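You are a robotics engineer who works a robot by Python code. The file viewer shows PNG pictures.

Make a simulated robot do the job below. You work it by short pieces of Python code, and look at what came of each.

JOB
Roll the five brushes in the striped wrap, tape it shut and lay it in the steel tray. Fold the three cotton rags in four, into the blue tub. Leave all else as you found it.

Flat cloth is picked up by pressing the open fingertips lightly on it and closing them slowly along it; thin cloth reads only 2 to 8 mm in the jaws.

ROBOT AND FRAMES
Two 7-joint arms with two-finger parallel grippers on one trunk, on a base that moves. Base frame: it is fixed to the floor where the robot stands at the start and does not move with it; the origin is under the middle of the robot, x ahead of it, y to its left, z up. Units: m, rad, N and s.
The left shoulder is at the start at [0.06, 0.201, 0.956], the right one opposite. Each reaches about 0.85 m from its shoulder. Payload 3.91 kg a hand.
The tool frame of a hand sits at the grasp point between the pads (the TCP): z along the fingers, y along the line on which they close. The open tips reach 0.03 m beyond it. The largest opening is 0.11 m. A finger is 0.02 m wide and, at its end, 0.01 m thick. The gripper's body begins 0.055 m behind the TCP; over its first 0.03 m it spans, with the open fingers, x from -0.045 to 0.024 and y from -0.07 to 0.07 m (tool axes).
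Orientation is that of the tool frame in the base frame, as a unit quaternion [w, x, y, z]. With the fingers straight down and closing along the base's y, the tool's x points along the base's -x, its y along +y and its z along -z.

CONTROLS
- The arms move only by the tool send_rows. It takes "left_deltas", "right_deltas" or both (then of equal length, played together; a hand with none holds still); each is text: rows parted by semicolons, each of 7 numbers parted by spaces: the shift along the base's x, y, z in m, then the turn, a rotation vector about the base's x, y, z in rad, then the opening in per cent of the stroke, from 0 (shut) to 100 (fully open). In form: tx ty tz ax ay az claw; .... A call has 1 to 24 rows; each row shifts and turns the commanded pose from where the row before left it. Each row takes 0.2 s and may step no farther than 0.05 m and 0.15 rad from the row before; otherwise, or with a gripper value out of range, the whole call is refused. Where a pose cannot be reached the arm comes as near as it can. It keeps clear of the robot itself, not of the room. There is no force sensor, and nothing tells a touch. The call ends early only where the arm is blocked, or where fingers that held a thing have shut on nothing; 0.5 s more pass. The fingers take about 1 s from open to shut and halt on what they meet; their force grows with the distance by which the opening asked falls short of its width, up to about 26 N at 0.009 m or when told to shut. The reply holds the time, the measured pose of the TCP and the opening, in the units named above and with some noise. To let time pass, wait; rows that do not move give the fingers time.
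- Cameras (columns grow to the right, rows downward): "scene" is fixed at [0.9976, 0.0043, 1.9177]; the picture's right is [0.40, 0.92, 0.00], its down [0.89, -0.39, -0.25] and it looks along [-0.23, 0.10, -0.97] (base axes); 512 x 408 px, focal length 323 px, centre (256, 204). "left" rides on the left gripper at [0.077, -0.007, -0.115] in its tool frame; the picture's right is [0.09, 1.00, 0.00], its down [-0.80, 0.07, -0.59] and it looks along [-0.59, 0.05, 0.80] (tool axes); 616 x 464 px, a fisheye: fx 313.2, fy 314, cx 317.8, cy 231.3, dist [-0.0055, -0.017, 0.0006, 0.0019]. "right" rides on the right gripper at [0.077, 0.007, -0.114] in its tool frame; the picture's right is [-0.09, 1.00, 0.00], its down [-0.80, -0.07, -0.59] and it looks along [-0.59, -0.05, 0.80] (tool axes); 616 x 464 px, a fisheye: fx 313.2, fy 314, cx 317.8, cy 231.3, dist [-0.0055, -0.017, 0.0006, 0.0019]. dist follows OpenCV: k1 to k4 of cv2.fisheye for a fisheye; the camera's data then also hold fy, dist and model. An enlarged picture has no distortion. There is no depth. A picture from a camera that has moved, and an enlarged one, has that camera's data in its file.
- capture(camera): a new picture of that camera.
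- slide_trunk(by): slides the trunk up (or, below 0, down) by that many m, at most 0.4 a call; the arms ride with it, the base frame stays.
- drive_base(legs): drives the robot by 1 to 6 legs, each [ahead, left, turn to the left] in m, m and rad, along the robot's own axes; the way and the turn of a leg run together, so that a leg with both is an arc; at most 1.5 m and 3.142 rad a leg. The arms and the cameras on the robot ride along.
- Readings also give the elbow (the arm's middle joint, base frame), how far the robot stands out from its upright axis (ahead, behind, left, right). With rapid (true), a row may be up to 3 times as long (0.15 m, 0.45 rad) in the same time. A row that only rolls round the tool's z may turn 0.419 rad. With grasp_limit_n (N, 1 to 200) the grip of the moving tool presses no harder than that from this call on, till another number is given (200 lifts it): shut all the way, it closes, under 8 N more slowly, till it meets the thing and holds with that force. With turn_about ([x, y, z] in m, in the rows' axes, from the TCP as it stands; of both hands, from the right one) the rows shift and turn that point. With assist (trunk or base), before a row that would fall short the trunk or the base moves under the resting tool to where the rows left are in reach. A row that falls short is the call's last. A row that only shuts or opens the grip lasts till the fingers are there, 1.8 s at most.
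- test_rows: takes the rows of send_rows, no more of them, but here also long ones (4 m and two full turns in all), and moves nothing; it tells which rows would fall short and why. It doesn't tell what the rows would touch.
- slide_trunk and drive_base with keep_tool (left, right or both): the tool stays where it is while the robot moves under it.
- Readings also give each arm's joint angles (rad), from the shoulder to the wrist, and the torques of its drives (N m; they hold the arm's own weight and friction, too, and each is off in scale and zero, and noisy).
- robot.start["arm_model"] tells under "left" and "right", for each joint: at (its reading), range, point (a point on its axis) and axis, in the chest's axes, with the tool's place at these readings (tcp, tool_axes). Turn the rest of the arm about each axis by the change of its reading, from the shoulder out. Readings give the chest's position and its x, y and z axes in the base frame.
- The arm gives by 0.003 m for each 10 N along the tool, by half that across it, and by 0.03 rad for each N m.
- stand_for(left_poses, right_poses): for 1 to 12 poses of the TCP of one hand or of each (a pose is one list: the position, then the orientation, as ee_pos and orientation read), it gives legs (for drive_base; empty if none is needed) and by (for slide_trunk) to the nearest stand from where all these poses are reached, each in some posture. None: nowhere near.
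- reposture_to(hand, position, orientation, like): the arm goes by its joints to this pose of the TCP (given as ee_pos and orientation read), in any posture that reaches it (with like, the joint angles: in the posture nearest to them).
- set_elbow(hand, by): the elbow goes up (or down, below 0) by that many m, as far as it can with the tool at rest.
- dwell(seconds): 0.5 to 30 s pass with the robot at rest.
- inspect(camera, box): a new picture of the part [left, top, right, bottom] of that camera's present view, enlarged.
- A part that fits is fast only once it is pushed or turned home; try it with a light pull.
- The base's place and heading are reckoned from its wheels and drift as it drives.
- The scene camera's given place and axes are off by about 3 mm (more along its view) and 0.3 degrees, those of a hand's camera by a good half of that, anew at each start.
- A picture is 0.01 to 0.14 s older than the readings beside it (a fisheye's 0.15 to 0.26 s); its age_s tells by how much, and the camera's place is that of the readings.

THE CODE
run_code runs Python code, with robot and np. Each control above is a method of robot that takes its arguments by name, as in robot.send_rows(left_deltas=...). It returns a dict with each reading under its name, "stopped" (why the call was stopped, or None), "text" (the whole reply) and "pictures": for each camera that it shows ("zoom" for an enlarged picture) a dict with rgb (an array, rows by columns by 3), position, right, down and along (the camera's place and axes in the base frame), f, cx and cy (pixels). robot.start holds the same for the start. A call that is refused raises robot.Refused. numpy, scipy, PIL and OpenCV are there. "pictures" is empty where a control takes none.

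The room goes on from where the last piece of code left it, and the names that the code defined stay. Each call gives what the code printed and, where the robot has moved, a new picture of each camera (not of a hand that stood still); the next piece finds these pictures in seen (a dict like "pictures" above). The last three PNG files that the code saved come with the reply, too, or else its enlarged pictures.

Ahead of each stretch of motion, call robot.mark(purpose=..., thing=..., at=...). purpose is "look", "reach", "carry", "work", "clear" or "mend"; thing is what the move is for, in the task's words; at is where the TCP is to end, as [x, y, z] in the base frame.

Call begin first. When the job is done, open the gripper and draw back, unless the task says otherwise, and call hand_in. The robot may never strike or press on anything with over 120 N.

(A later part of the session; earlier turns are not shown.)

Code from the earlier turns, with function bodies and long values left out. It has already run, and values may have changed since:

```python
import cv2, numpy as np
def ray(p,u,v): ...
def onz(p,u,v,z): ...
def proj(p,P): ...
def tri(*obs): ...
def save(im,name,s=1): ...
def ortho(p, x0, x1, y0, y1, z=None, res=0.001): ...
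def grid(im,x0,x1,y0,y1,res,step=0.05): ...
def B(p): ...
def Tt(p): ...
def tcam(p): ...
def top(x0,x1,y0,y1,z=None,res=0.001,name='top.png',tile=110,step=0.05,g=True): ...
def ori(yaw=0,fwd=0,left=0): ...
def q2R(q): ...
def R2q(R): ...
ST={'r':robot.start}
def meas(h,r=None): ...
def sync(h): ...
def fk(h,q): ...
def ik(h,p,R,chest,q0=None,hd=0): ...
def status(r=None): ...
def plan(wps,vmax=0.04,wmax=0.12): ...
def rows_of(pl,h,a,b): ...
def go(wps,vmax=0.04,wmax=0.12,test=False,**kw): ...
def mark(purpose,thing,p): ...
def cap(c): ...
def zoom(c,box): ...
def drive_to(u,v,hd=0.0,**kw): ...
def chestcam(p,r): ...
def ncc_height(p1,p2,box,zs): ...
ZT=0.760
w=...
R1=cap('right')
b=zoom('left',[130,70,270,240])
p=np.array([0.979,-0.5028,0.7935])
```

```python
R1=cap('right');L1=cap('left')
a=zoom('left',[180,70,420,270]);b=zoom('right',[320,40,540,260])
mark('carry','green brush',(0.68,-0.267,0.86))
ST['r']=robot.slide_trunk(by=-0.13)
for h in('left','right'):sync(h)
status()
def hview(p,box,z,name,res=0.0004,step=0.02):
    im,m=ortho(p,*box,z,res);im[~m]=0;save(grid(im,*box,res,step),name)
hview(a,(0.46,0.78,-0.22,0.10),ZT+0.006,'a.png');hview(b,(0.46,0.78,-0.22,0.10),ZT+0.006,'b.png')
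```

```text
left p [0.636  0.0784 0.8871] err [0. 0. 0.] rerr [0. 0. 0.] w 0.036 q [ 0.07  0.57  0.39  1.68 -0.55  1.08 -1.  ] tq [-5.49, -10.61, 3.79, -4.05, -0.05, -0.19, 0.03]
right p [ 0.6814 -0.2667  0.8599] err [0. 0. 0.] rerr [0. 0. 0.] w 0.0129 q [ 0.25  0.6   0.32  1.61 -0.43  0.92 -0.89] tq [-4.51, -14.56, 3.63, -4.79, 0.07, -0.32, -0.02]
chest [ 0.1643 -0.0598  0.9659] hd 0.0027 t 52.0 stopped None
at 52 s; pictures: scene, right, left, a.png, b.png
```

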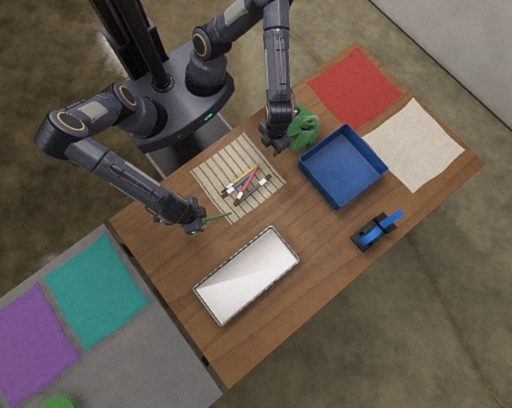

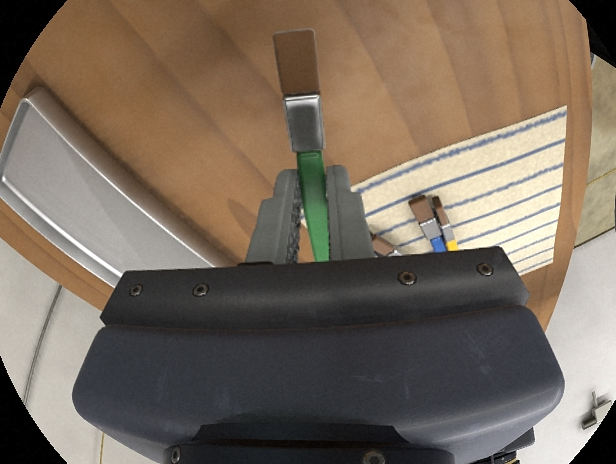

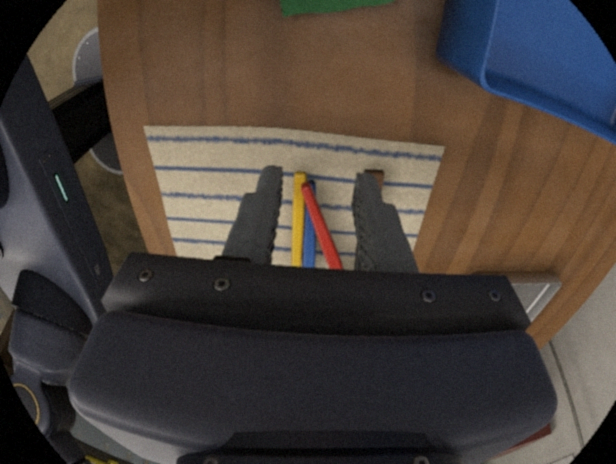

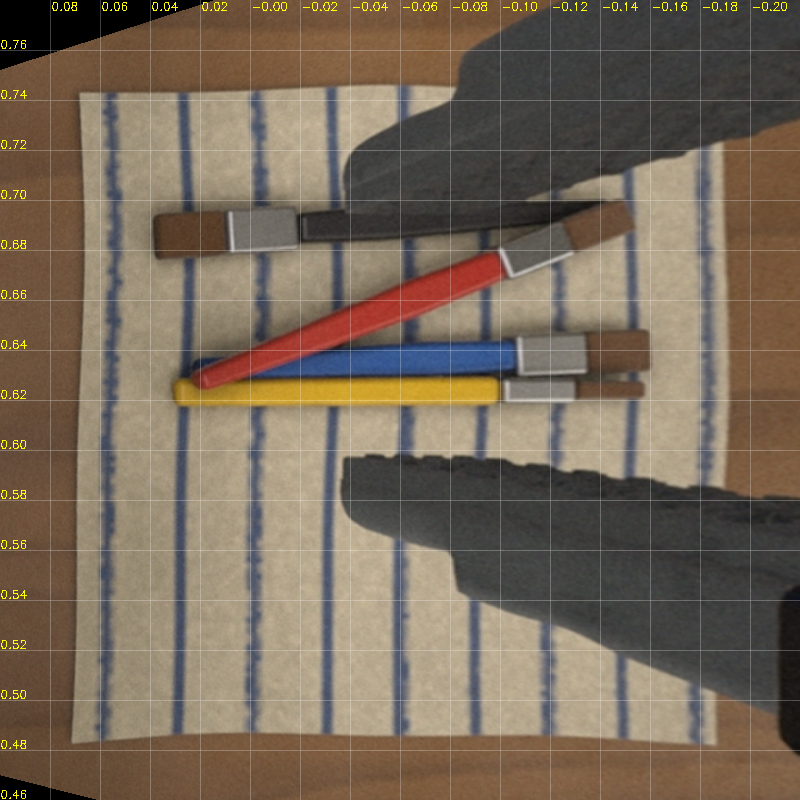

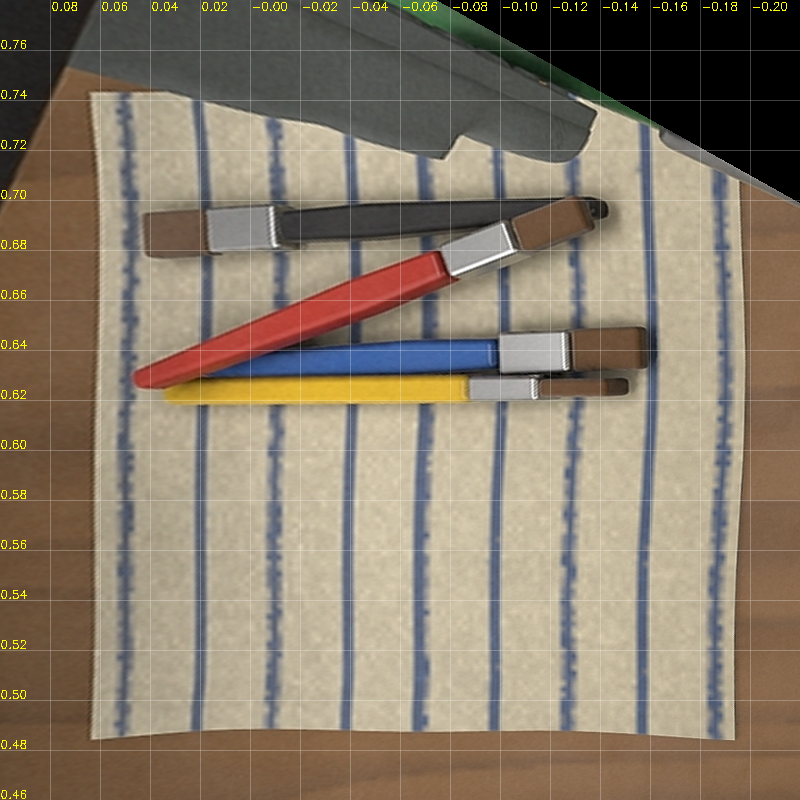

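```python
mark('mend','brushes on the wrap',(0.642,-0.058,0.795))
go({'left':[((0.655,-0.045,0.85),ori(-90),0.10),((0.6575,-0.058,0.815),ori(-90),0.104,2),((0.6575,-0.058,0.795),None,0.104,2),((0.642,-0.058,0.795),None,0.040,7),(None,None,None,2)]},grasp_limit_n=6)
status()
```

```text
left p [ 0.6421 -0.0581  0.7945] err [ 0.1 -0.1 -0.5] rerr [ 0.1 -0.3  0. ] w 0.0391 q [-0.25  0.93  0.29  1.55 -0.69  0.96 -0.64] tq [-6.56, -12.69, 3.81, -3.96, -0.08, -0.12, -0.04]
right p [ 0.6814 -0.2671  0.8592] err [-0.  -0.4 -0.7] rerr [0. 0. 0.] w 0.0129 q [ 0.25  0.6   0.32  1.61 -0.43  0.92 -0.89] tq [-4.8, -14.85, 3.87, -5.08, 0.16, -0.21, -0.05]
chest [ 0.1645 -0.0602  0.9659] hd 0.0027 t 59.5 stopped None
at 60 s; pictures: scene, left
```

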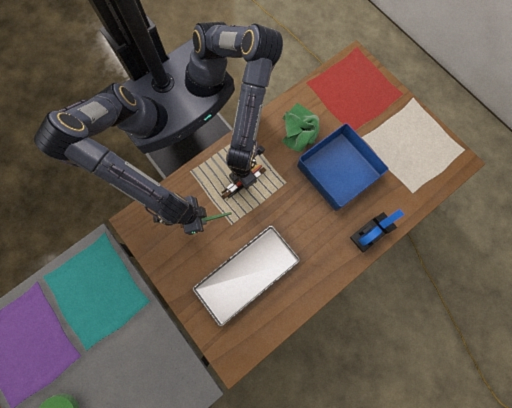

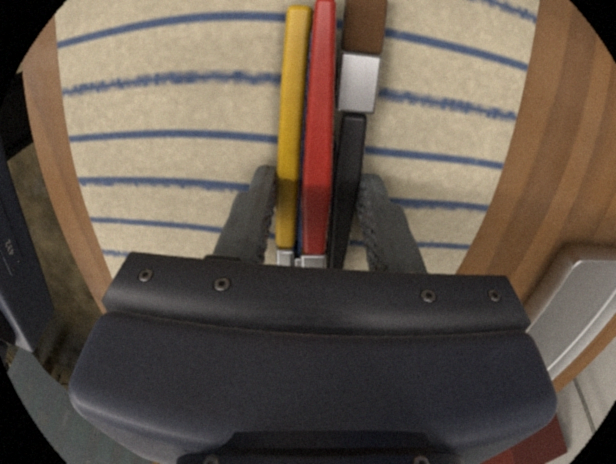

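```python
L1=cap('left');print('black',[onz(L1,*uv,ZT+0.011) for uv in[(366,3),(353,115),(339,262)]],'red',[onz(L1,*uv,ZT+0.021) for uv in[(325,3),(314,252)]])
mark('clear','brushes on the wrap',(0.70,0.09,0.85))
go({'left':[(None,None,0.056),((0.642,-0.056,0.835),None,None,2),((0.69,0.075,0.865),ori(-90),0.04)]})
mark('carry','green brush',(0.656,-0.074,0.825))
go({'right':[((0.659,-0.10,0.85),ori(87,0,12),None),((0.656,-0.074,0.826),ori(90,0,12),None,2)]},grasp_limit_n=15)
status();R1=cap('right')
```

```text
black [array([0.6544, 0.0343, 0.771 ]), array([ 0.655 , -0.0177,  0.771 ]), array([ 0.6595, -0.1055,  0.771 ])] red [array([0.6374, 0.031 , 0.781 ]), array([ 0.6433, -0.0905,  0.781 ])]
left p [0.6895 0.0753 0.8644] err [-0.5  0.3 -0.6] rerr [-0.1 -0.1  0. ] w 0.0411 q [-0.    0.73  0.32  1.48 -0.61  1.13 -1.  ] tq [-6.47, -12.53, 3.84, -4.22, -0.05, -0.1, 0.0]
right p [ 0.6566 -0.074   0.8256] err [ 0.6 -0.  -0.4] rerr [ 0.1  0.3 -0.1] w 0.0129 q [-0.09  0.84  0.38  1.57 -0.54  0.9  -0.84] tq [-4.88, -16.29, 4.41, -4.33, 0.19, -0.25, -0.06]
chest [ 0.1646 -0.0594  0.9659] hd 0.0027 t 64.0 stopped None
at 64 s; pictures: scene, right, left
```

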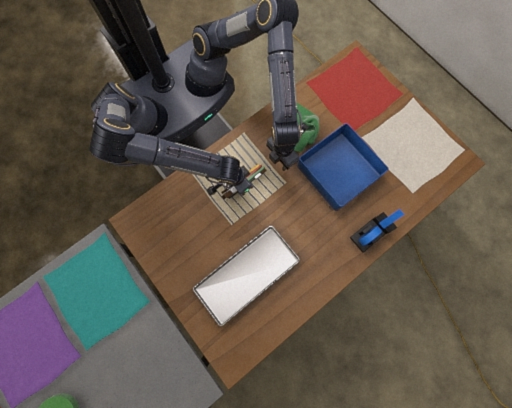

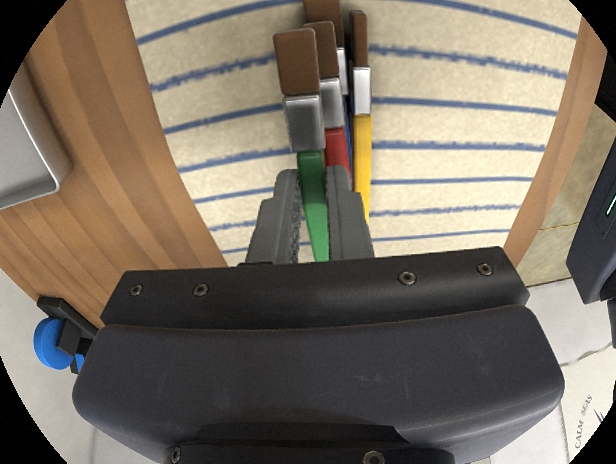

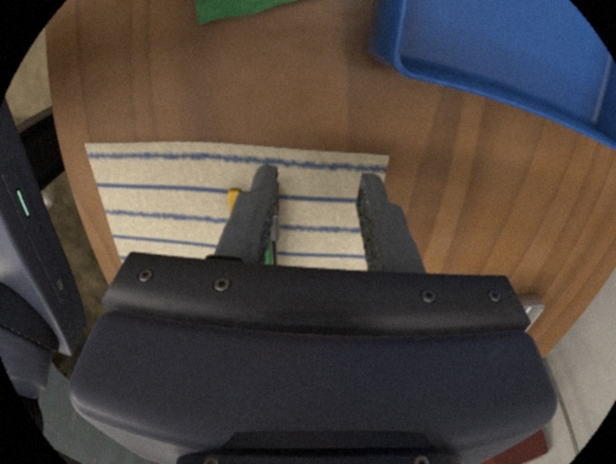

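```python
mark('carry','green brush',(0.6585,-0.074,0.8145))
go({'right':[((0.6585,-0.074,0.8145),ori(92.3,0,12),None,2),(None,None,0.022)]})
mark('clear','green brush',(0.70,-0.13,0.86))
go({'right':[((0.6585,-0.076,0.84),None,0.026,2),((0.70,-0.135,0.855),ori(90,0,3),0.036)]})
status();R1=cap('right')
t=top(0.54,0.78,-0.22,0.10,z=ZT+0.012,res=0.0004,name='a.png',tile=90,step=0.02)
```

```text
left p [0.6895 0.0752 0.8644] err [-0.5  0.2 -0.6] rerr [-0.1 -0.1  0. ] w 0.0411 q [-0.    0.73  0.32  1.48 -0.61  1.13 -1.  ] tq [-6.43, -12.63, 3.86, -4.11, -0.02, -0.09, 0.01]
right p [ 0.7003 -0.1355  0.8554] err [ 0.3 -0.5  0.4] rerr [ 0.   0.  -0.1] w 0.036 q [-0.09  0.83  0.32  1.4  -0.58  1.12 -0.94] tq [-5.86, -16.02, 3.6, -5.16, -0.03, -0.03, 0.02]
chest [ 0.1647 -0.0595  0.9659] hd 0.0027 t 66.4 stopped None
at 66 s; pictures: scene, right, a.png
```

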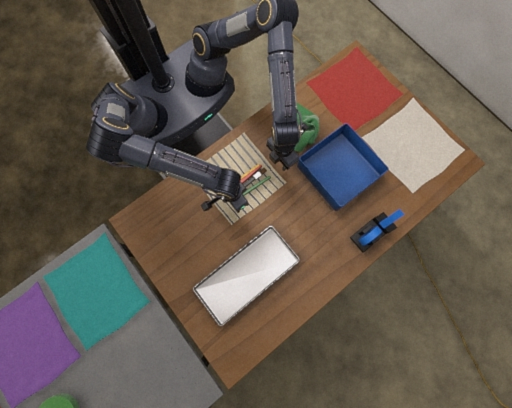

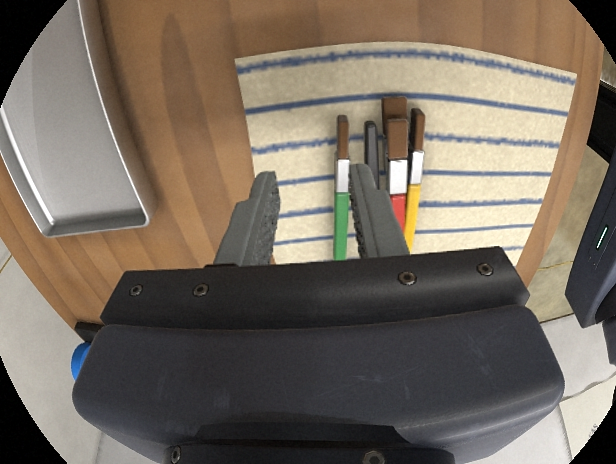

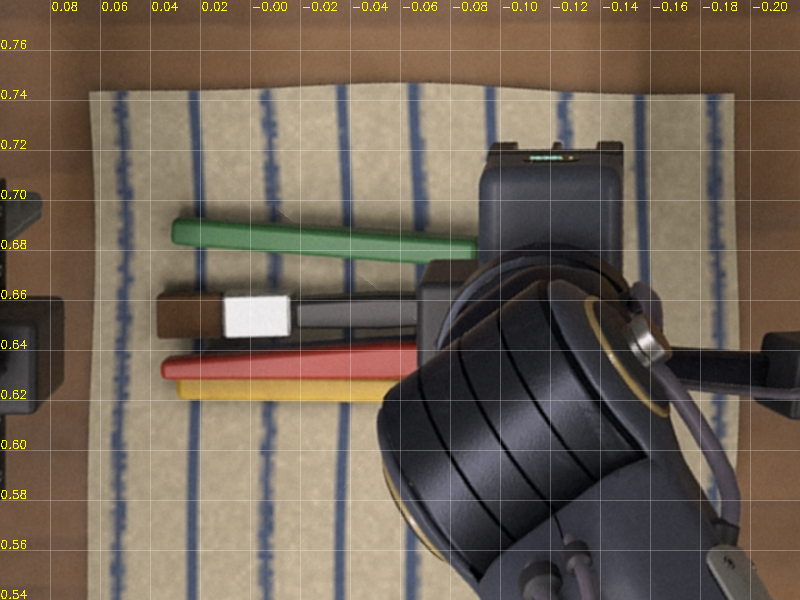

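```python
L1=cap('left');print('edge L',onz(L1,389,156,ZT+0.001),'edge R',onz(R1,235,59,ZT+0.001),onz(R1,247,150,ZT+0.001))
mark('reach','striped wrap',(0.729,-0.135,0.79))
go({'left':[((0.727,0.015,0.825),ori(-90,-1.5),0.034),((0.729,0.011,0.80),None,0.034,2),((0.729,0.011,0.7945),None,None,2)],
    'right':[((0.726,-0.135,0.825),ori(90,-1.5),0.034),((0.728,-0.135,0.80),None,0.034,2),((0.728,-0.135,0.7945),None,None,2)]})
status()
go({'left':[((0.729,0.011,0.7895),None,None,3)],'right':[((0.728,-0.135,0.7895),None,None,3)]})
status()
```

```text
edge L [0.7451 0.0662 0.761 ] edge R [ 0.747  -0.1972  0.761 ] [ 0.7511 -0.1304  0.761 ]
left p [0.7288 0.0112 0.7928] err [-0.2  0.2 -1.7] rerr [0.1 0.  0.1] w 0.035 q [-0.09  1.02  0.3   1.25 -0.66  1.12 -0.93] tq [-7.54, -14.53, 3.85, -3.9, -0.01, -0.16, 0.0]
right p [ 0.7281 -0.1351  0.7939] err [ 0.1 -0.1 -0.6] rerr [ 0.  -0.2  0. ] w 0.033 q [-0.1   1.    0.27  1.27 -0.64  1.1  -0.95] tq [-5.94, -18.01, 3.81, -4.73, 0.02, -0.02, -0.04]
chest [ 0.1648 -0.0596  0.9653] hd 0.0027 t 68.8 stopped None
left p [0.7287 0.0109 0.7918] err [-0.3 -0.1  2.3] rerr [ 0.2 -0.4  0.1] w 0.035 q [-0.09  1.02  0.3   1.25 -0.67  1.11 -0.93] tq [-6.63, -11.6, 2.09, -2.43, 0.06, -0.19, 0.07]
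right p [ 0.7282 -0.1349  0.7918] err [0.2 0.1 2.3] rerr [-0.  -0.4 -0.1] w 0.0326 q [-0.1   1.01  0.27  1.26 -0.64  1.1  -0.95] tq [-5.17, -14.97, 2.78, -4.39, -0.07, -0.28, -0.09]
chest [ 0.1638 -0.0595  0.9657] hd 0.0027 t 69.7 stopped None
at 70 s; pictures: scene, right, left
```

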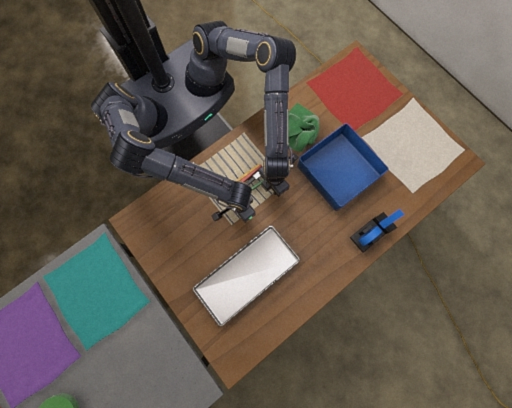

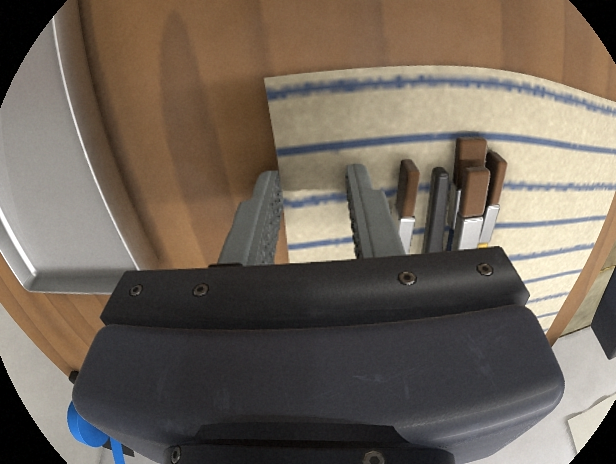

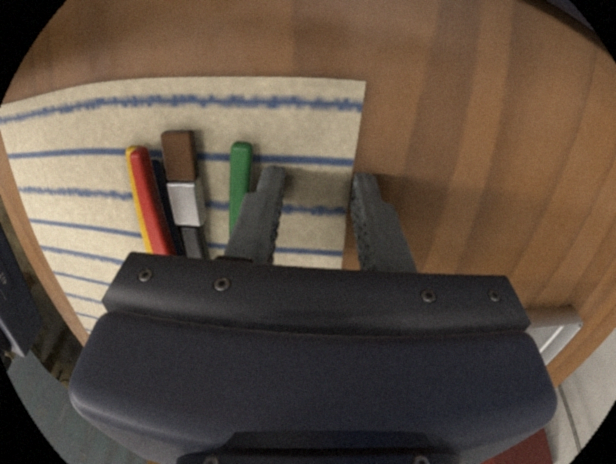

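```python
ZC=0.7918
mark('work','striped wrap',(0.714,-0.135,0.7905))
go({'left':[((0.715,0.011,0.7905),None,0.0,7),(None,None,None,2)],'right':[((0.714,-0.135,0.7905),None,0.0,7),(None,None,None,2)]},grasp_limit_n=20)
status()
a=zoom('right',[210,50,430,270]);b=zoom('left',[210,50,430,270]);save(np.hstack([a['rgb'],b['rgb']]),'a.png')
```

```text
left p [0.7153 0.0106 0.7913] err [ 0.3 -0.4  0.8] rerr [ 0.1 -0.1  0.3] w 0.002 q [-0.09  0.99  0.3   1.32 -0.67  1.09 -0.9 ] tq [-6.11, -11.81, 2.69, -2.34, 0.04, 0.17, 0.03]
right p [ 0.7141 -0.135   0.7917] err [0.1 0.  1.2] rerr [-0.  -0.4  0. ] w 0.0 q [-0.1   0.97  0.26  1.34 -0.64  1.06 -0.92] tq [-5.17, -15.39, 2.96, -3.65, 0.05, 0.11, -0.05]
chest [ 0.1644 -0.0596  0.9654] hd 0.0027 t 77.2 stopped None
at 77 s; pictures: scene, right, left, a.png
```

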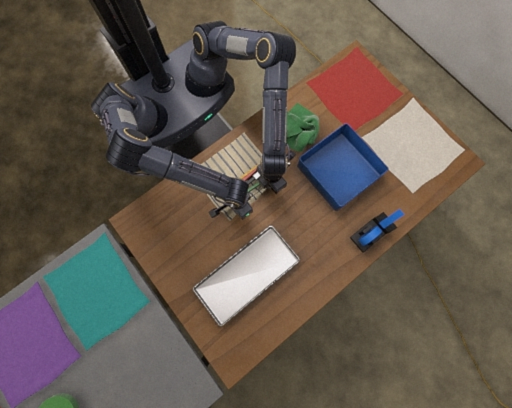

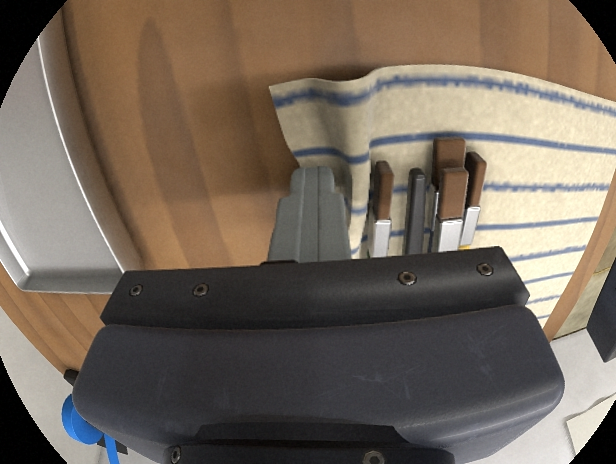

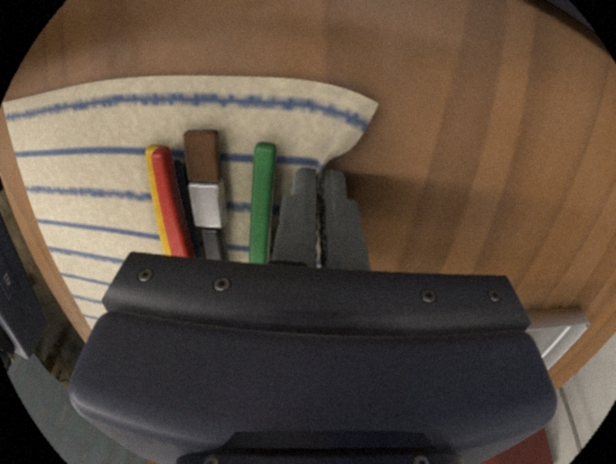

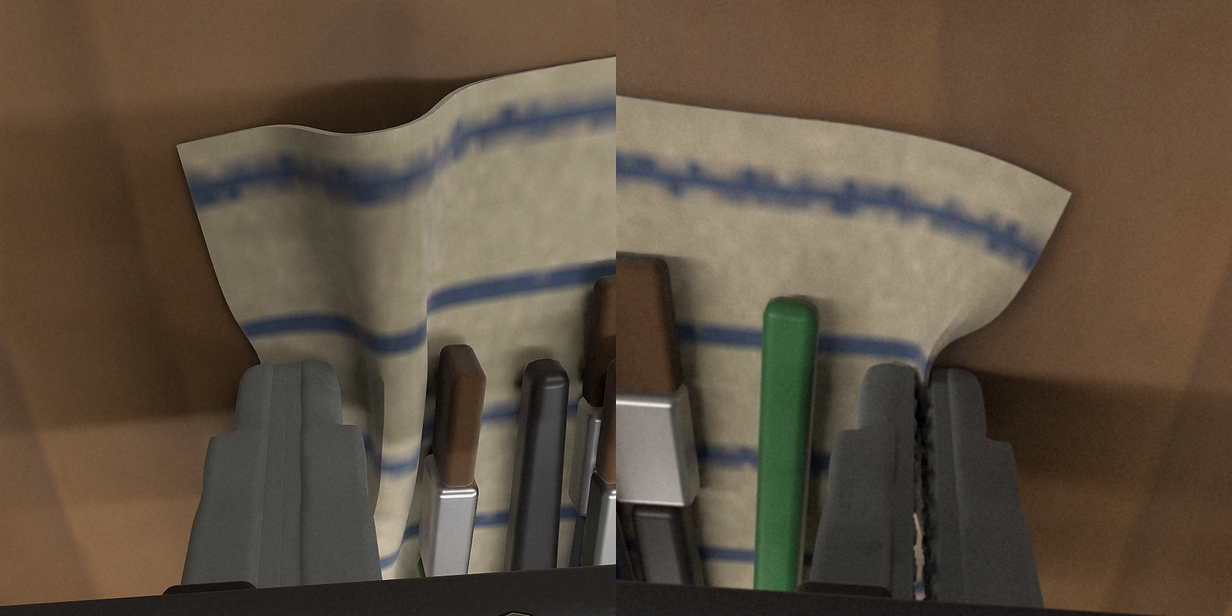

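```python
mark('mend','striped wrap',(0.728,-0.135,0.806))
go({'right':[((0.716,-0.135,0.806),ori(90,0),0.0,2),((0.726,-0.135,0.806),None,0.034,2)]})
status();R1=cap('right')
a=zoom('right',[210,50,430,270]);save(a['rgb'],'a.png',1.3)
```

```text
left p [0.7153 0.0107 0.7913] err [ 0.3 -0.3  0.8] rerr [ 0.2 -0.1  0.3] w 0.002 q [-0.09  0.99  0.3   1.32 -0.67  1.09 -0.9 ] tq [-6.04, -12.03, 2.74, -2.68, 0.1, 0.16, -0.07]
right p [ 0.7265 -0.1349  0.8055] err [ 0.5  0.1 -0.5] rerr [-0.1  0.1  0. ] w 0.034 q [-0.11  0.97  0.27  1.29 -0.64  1.1  -0.94] tq [-5.91, -17.91, 3.75, -4.83, 0.04, -0.01, -0.05]
chest [ 0.1646 -0.0596  0.9654] hd 0.0027 t 78.3 stopped None
at 78 s; pictures: scene, right, a.png
```

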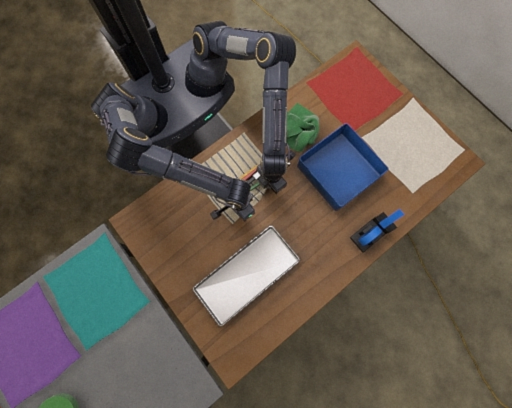

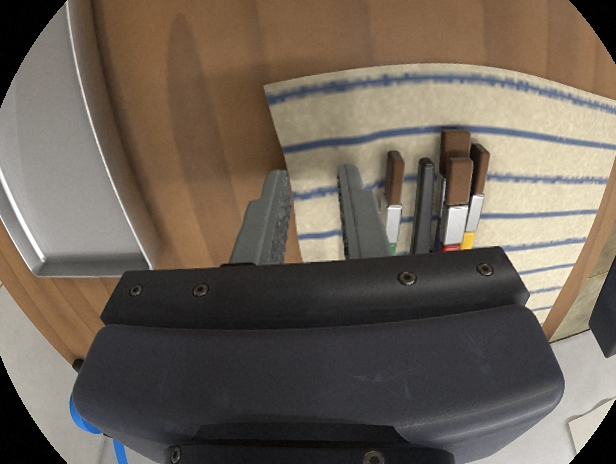

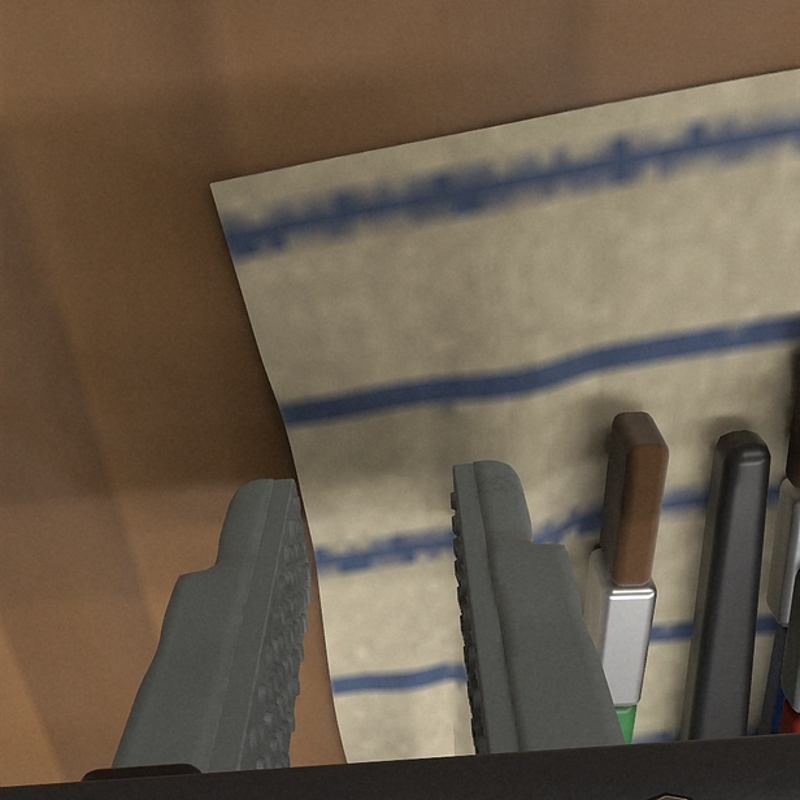

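```python
def tipcorners(h,r=None):
    p,R,w=meas(h,r); return [p+R.apply([0.01,s*w/2,0.03]) for s in(-1,1)]
print('pred',[proj(a,P)*1.3 for P in tipcorners('right')],'seen (293,479) (454,465)')
print('edge',[onz(a,x/1.3,y/1.3,0.762) for x,y in[(211,183),(283,415),(314,555),(331,685)]])
b=zoom('left',[210,50,430,270]);print('predL',[proj(b,P) for P in tipcorners('left')],'seen (299,365) (314,368)')
print(a['f'])
```

```text
pred [array([280.6032, 483.6503]), array([487.2155, 466.3036])] seen (293,479) (454,465)
edge [array([ 0.7483, -0.1881,  0.762 ]), array([ 0.7433, -0.1514,  0.762 ]), array([ 0.7418, -0.1236,  0.762 ]), array([ 0.7425, -0.0925,  0.762 ])]
predL [array([299.7499, 359.8786]), array([309.0638, 360.6234])] seen (299,365) (314,368)
733.0
at 78 s; pictures: 137_zoom.png
```

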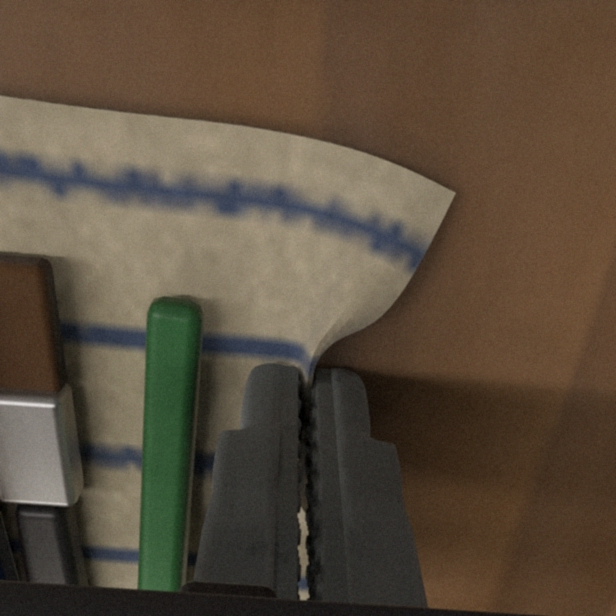

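```python
def fixcam(p,c):
    p=tcam(p)
    if c=='right': p['position']=p['position']+0.0017*p['right']
    if c=='left': p['position']=p['position']-0.0005*p['right']-0.001*p['down']
    return p
def cap(c): return fixcam(robot.capture(camera=c)['pictures'][c],c)
def zoom(c,box): return fixcam(robot.inspect(camera=c,box=[int(x) for x in box])['pictures']['zoom'],c)
def both(box=[210,50,430,270],name='a.png',s=1):
    a=zoom('right',box);b=zoom('left',box);save(np.hstack([b['rgb'],a['rgb']]),name,s);return b,a
mark('mend','striped wrap',(0.708,-0.135,0.79))
go({'right':[((0.7215,-0.135,0.796),ori(90,0),0.031,2),((0.7215,-0.135,0.7895),None,None,2),(None,None,None,1),((0.710,-0.135,0.790),None,0.0,4)]})
status();both()
```

```text
left p [0.7151 0.0108 0.7913] err [ 0.1 -0.2  0.8] rerr [ 0.2 -0.1  0.3] w 0.002 q [-0.09  1.    0.3   1.32 -0.67  1.09 -0.9 ] tq [-5.95, -11.84, 2.89, -2.53, 0.05, 0.11, -0.01]
right p [ 0.7104 -0.1352  0.7916] err [ 0.4 -0.2  1.6] rerr [-0.3 -0.2  0. ] w 0.002 q [-0.11  0.96  0.25  1.38 -0.65  1.03 -0.9 ] tq [-5.3, -15.38, 2.83, -4.2, -0.02, -0.02, -0.03]
chest [ 0.1643 -0.0596  0.9654] hd 0.0027 t 80.7 stopped None
at 81 s; pictures: scene, right, a.png
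```

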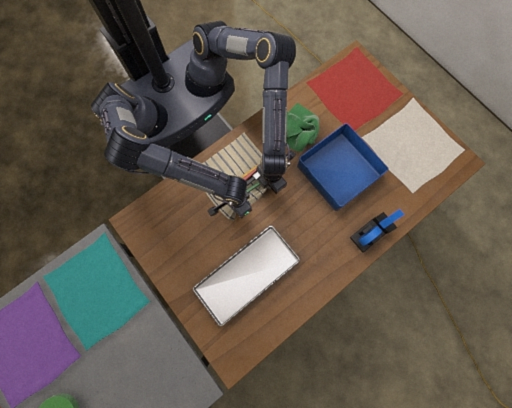

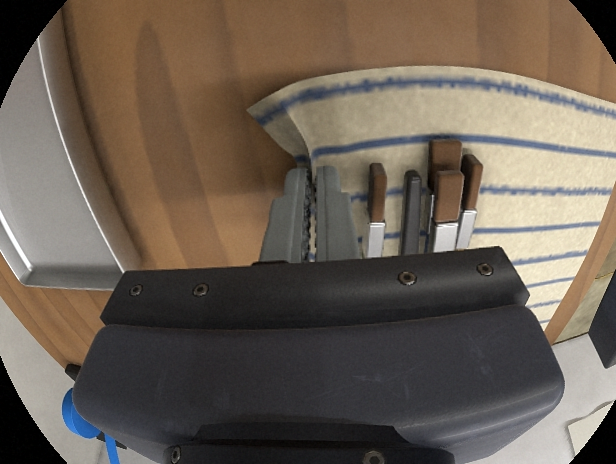

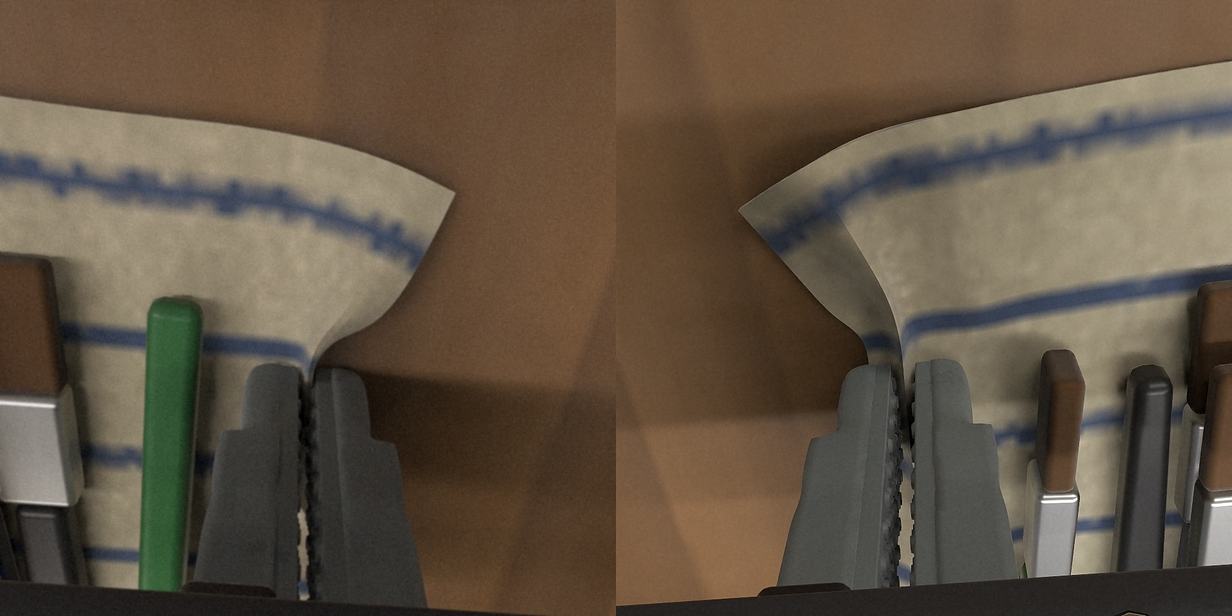

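```python
def tp(tip,R,o=None,n=1): return (np.array(tip,float)-R.apply([0,0,0.03]),R,o,n)
def sym(pts,vl,vr):
    # pts: (u,z,fwd,open,n) for the fingertip point
    return {'left':[tp((u,vl,z),ori(-90,f),o,n) for u,z,f,o,n in pts],'right':[tp((u,vr,z),ori(90,f),o,n) for u,z,f,o,n in pts]}
mark('work','striped wrap',(0.655,-0.135,0.825))
w=sym([(0.708,0.781,5,None,2),(0.690,0.796,16,None,2),(0.668,0.800,27,None,2)],0.010,-0.134)
go(w,test=True);go(w);status();both([170,30,470,280])
```

```text
6 rows: every row is in reach
left p [0.654  0.0093 0.826 ] err [-0.3 -0.7 -0.7] rerr [ 0.1  0.3 -0.1] w 0.002 q [-0.41  0.67 -0.02  1.95 -1.22  0.49 -0.17] tq [-5.94, -10.6, 1.52, -3.85, -0.27, -0.24, 0.02]
right p [ 0.6546 -0.1343  0.8262] err [ 0.2 -0.3 -0.5] rerr [-0.3 -0.  -0.1] w 0.002 q [-0.42  0.66 -0.05  1.96 -1.22  0.48 -0.17] tq [-4.18, -12.55, 2.28, -4.71, -0.22, -0.14, -0.08]
chest [ 0.1641 -0.0596  0.966 ] hd 0.0027 t 83.0 stopped None
at 83 s; pictures: scene, right, left, a.png
```

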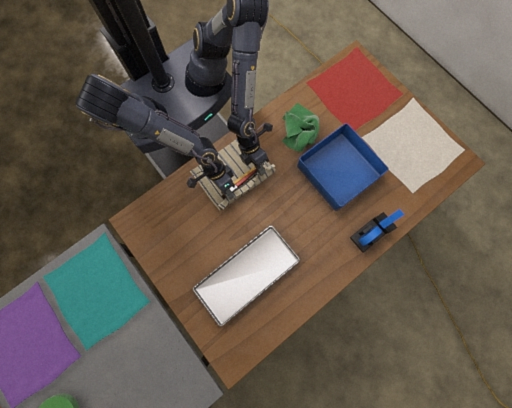

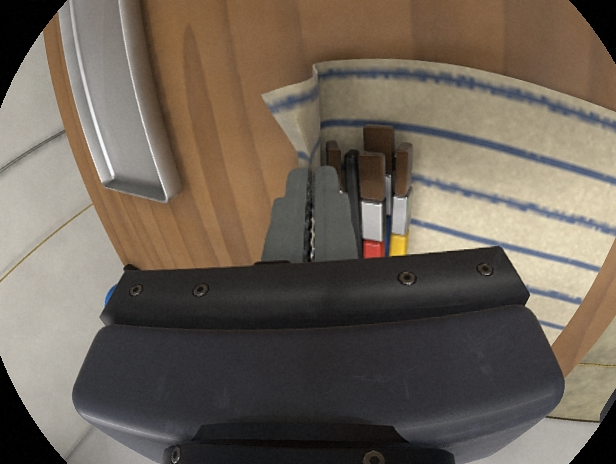

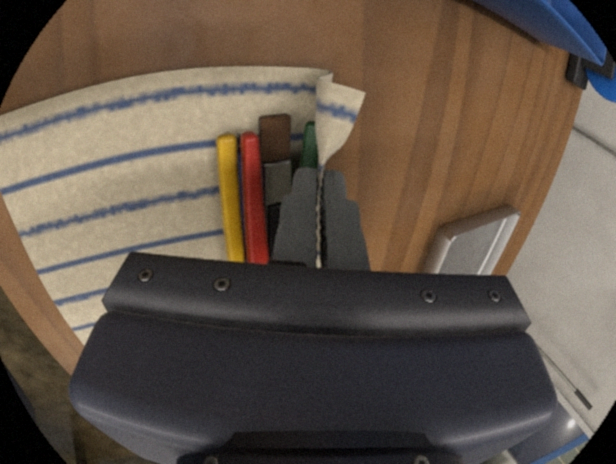

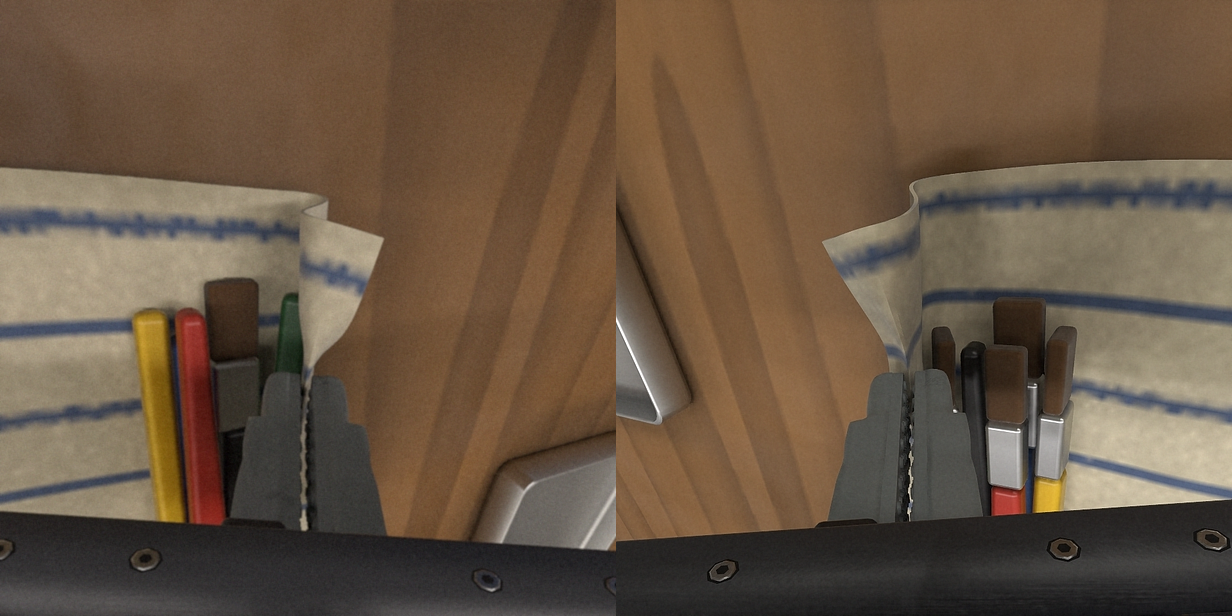

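```python
t=top(0.46,0.78,-0.24,0.12,z=ZT+0.01,res=0.0004,name='a.png',tile=90,step=0.02)
R1=cap('right');L1=cap('left')
print('R heads',[onz(R1,*uv,z) for uv,z in[((333,143),0.776),((352,152),0.770),((372,153),0.781),((378,127),0.770),((403,145),0.777)]])
print('L tails',[onz(L1,*uv,z) for uv,z in[((310,125),0.774),((275,117),0.770),((250,134),0.779),((227,136),0.774)]])
```

```text
R heads [array([ 0.6669, -0.1497,  0.776 ]), array([ 0.6582, -0.143 ,  0.77  ]), array([ 0.6425, -0.1486,  0.781 ]), array([ 0.6425, -0.1595,  0.77  ]), array([ 0.6271, -0.1537,  0.777 ])]
L tails [array([0.6728, 0.0344, 0.774 ]), array([0.6534, 0.0394, 0.77  ]), array([0.6369, 0.0343, 0.779 ]), array([0.626 , 0.0331, 0.774 ])]
at 83 s; pictures: a.png
```

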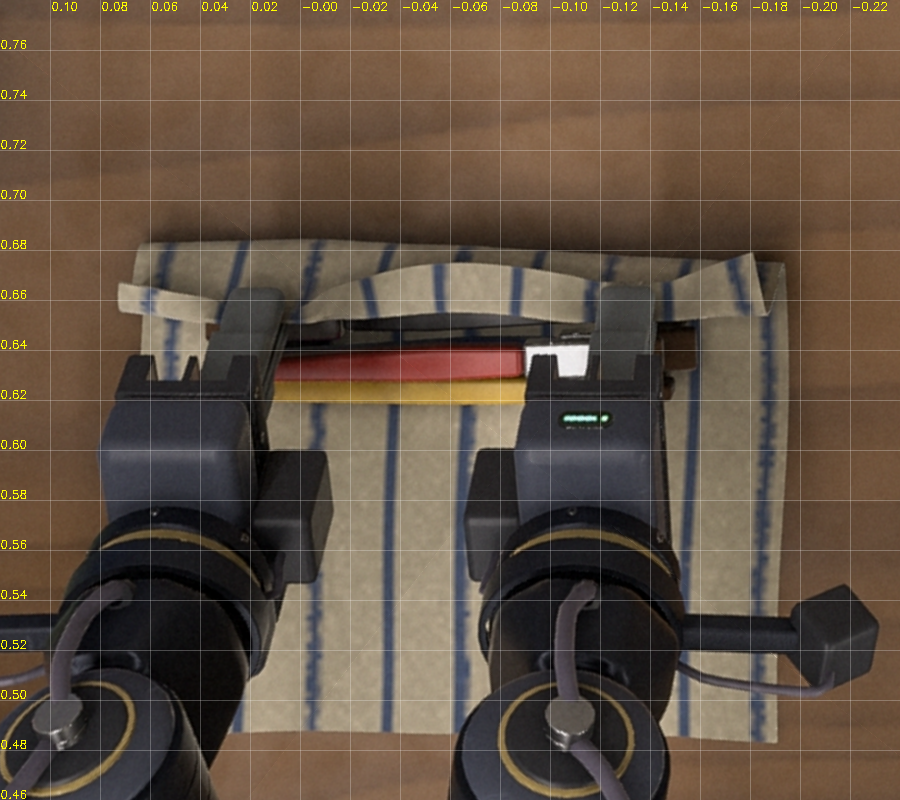

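```python
mark('work','striped wrap',(0.60,-0.134,0.812))
w=sym([(0.645,0.798,37,None,2),(0.620,0.790,42,None,2)],0.010,-0.134)
go(w,test=True);go(w);status();both([170,30,470,280])
t=top(0.46,0.78,-0.24,0.12,z=ZT+0.01,res=0.0004,name='b.png',tile=90,step=0.02)
```

```text
4 rows: every row is in reach
left p [0.599  0.0092 0.8115] err [-1.  -0.8 -0.8] rerr [-0.2 -0.   0.1] w 0.002 q [-0.55  0.69 -0.08  2.28 -2.17  0.65  0.91] tq [-4.54, -9.09, 0.76, -2.64, -0.19, 0.37, -0.05]
right p [ 0.6    -0.1346  0.8124] err [ 0.1 -0.6  0.1] rerr [ 0.1 -0.1  0.2] w 0.002 q [-0.56  0.68 -0.11  2.29 -2.2   0.63  0.94] tq [-3.19, -10.52, 1.58, -2.99, -0.32, 0.63, -0.05]
chest [ 0.1638 -0.0596  0.9653] hd 0.0027 t 84.3 stopped None
at 84 s; pictures: scene, right, left, a.png, b.png
```

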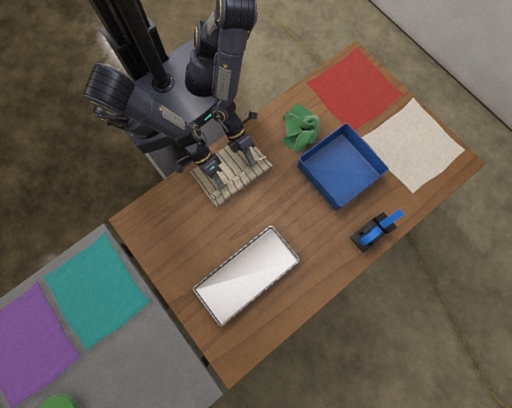

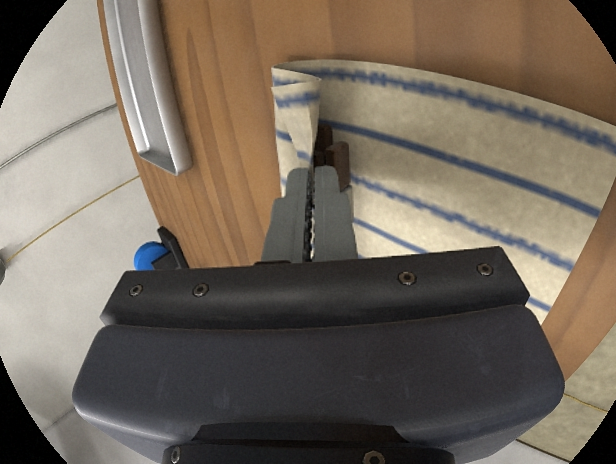

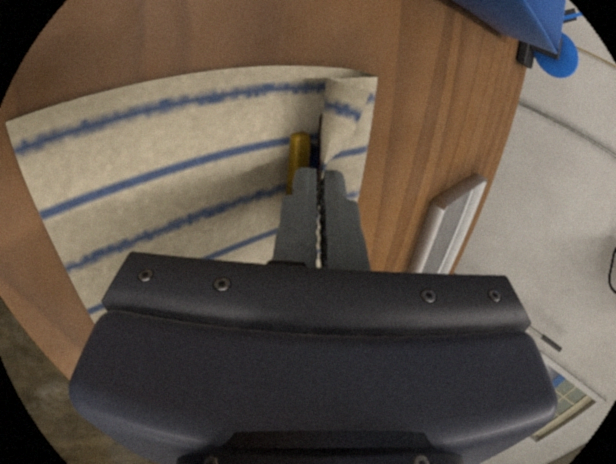

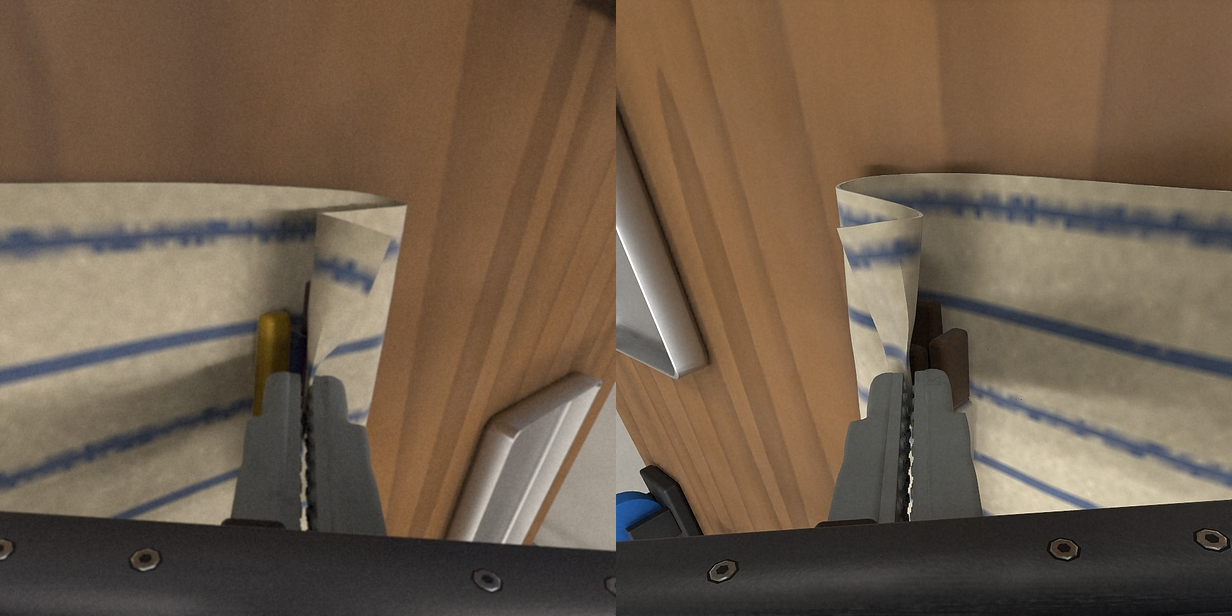

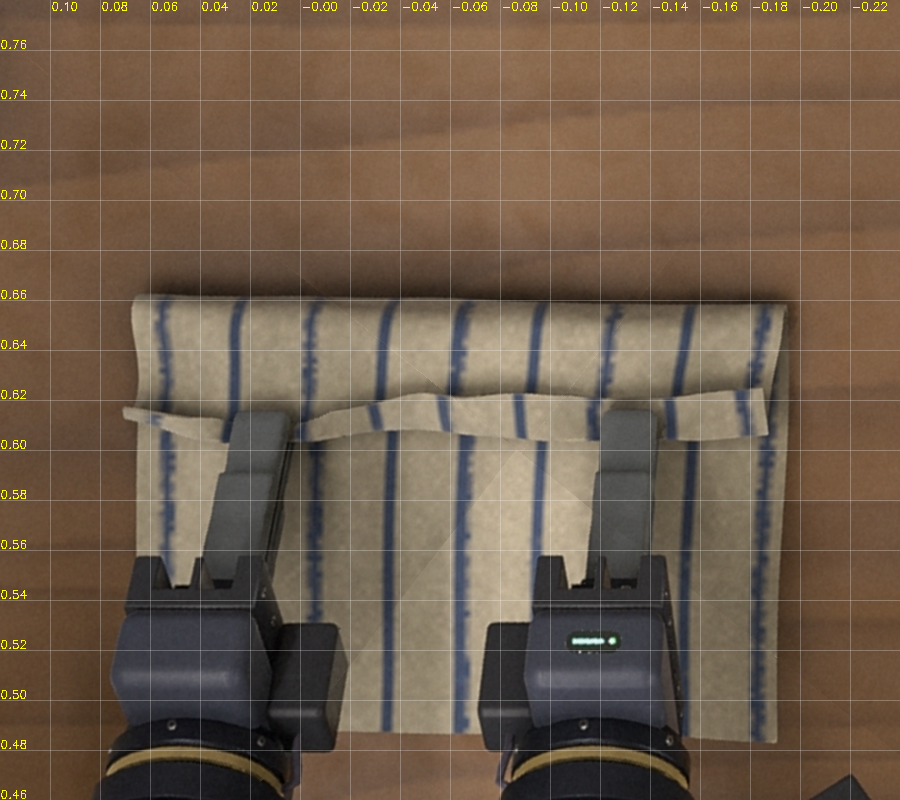

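```python
mark('clear','striped wrap',(0.56,-0.134,0.815))
w=sym([(0.620,0.790,42,0.020,1),(0.600,0.785,32,0.022,2),(0.568,0.783,18,0.028,3)],0.010,-0.134)
go(w);status();both([170,30,470,280])
t=top(0.46,0.78,-0.24,0.12,z=ZT+0.01,res=0.0004,name='b.png',tile=90,step=0.02)
```

```text
left p [0.5579 0.0095 0.8116] err [-0.8 -0.5  0.1] rerr [ 0.1 -0.3  0.2] w 0.0292 q [-0.5   0.59 -0.03  2.17 -1.1   0.49 -0.14] tq [-3.9, -8.06, 1.27, -3.39, -0.18, -0.12, 0.08]
right p [ 0.5587 -0.1342  0.8118] err [-0.1 -0.2  0.3] rerr [-0.2 -0.1 -0. ] w 0.0292 q [-0.51  0.58 -0.06  2.18 -1.08  0.48 -0.18] tq [-3.21, -9.94, 1.87, -3.88, -0.2, -0.15, -0.01]
chest [ 0.1637 -0.0596  0.9662] hd 0.0027 t 86.7 stopped None
at 87 s; pictures: scene, right, left, a.png, b.png
```

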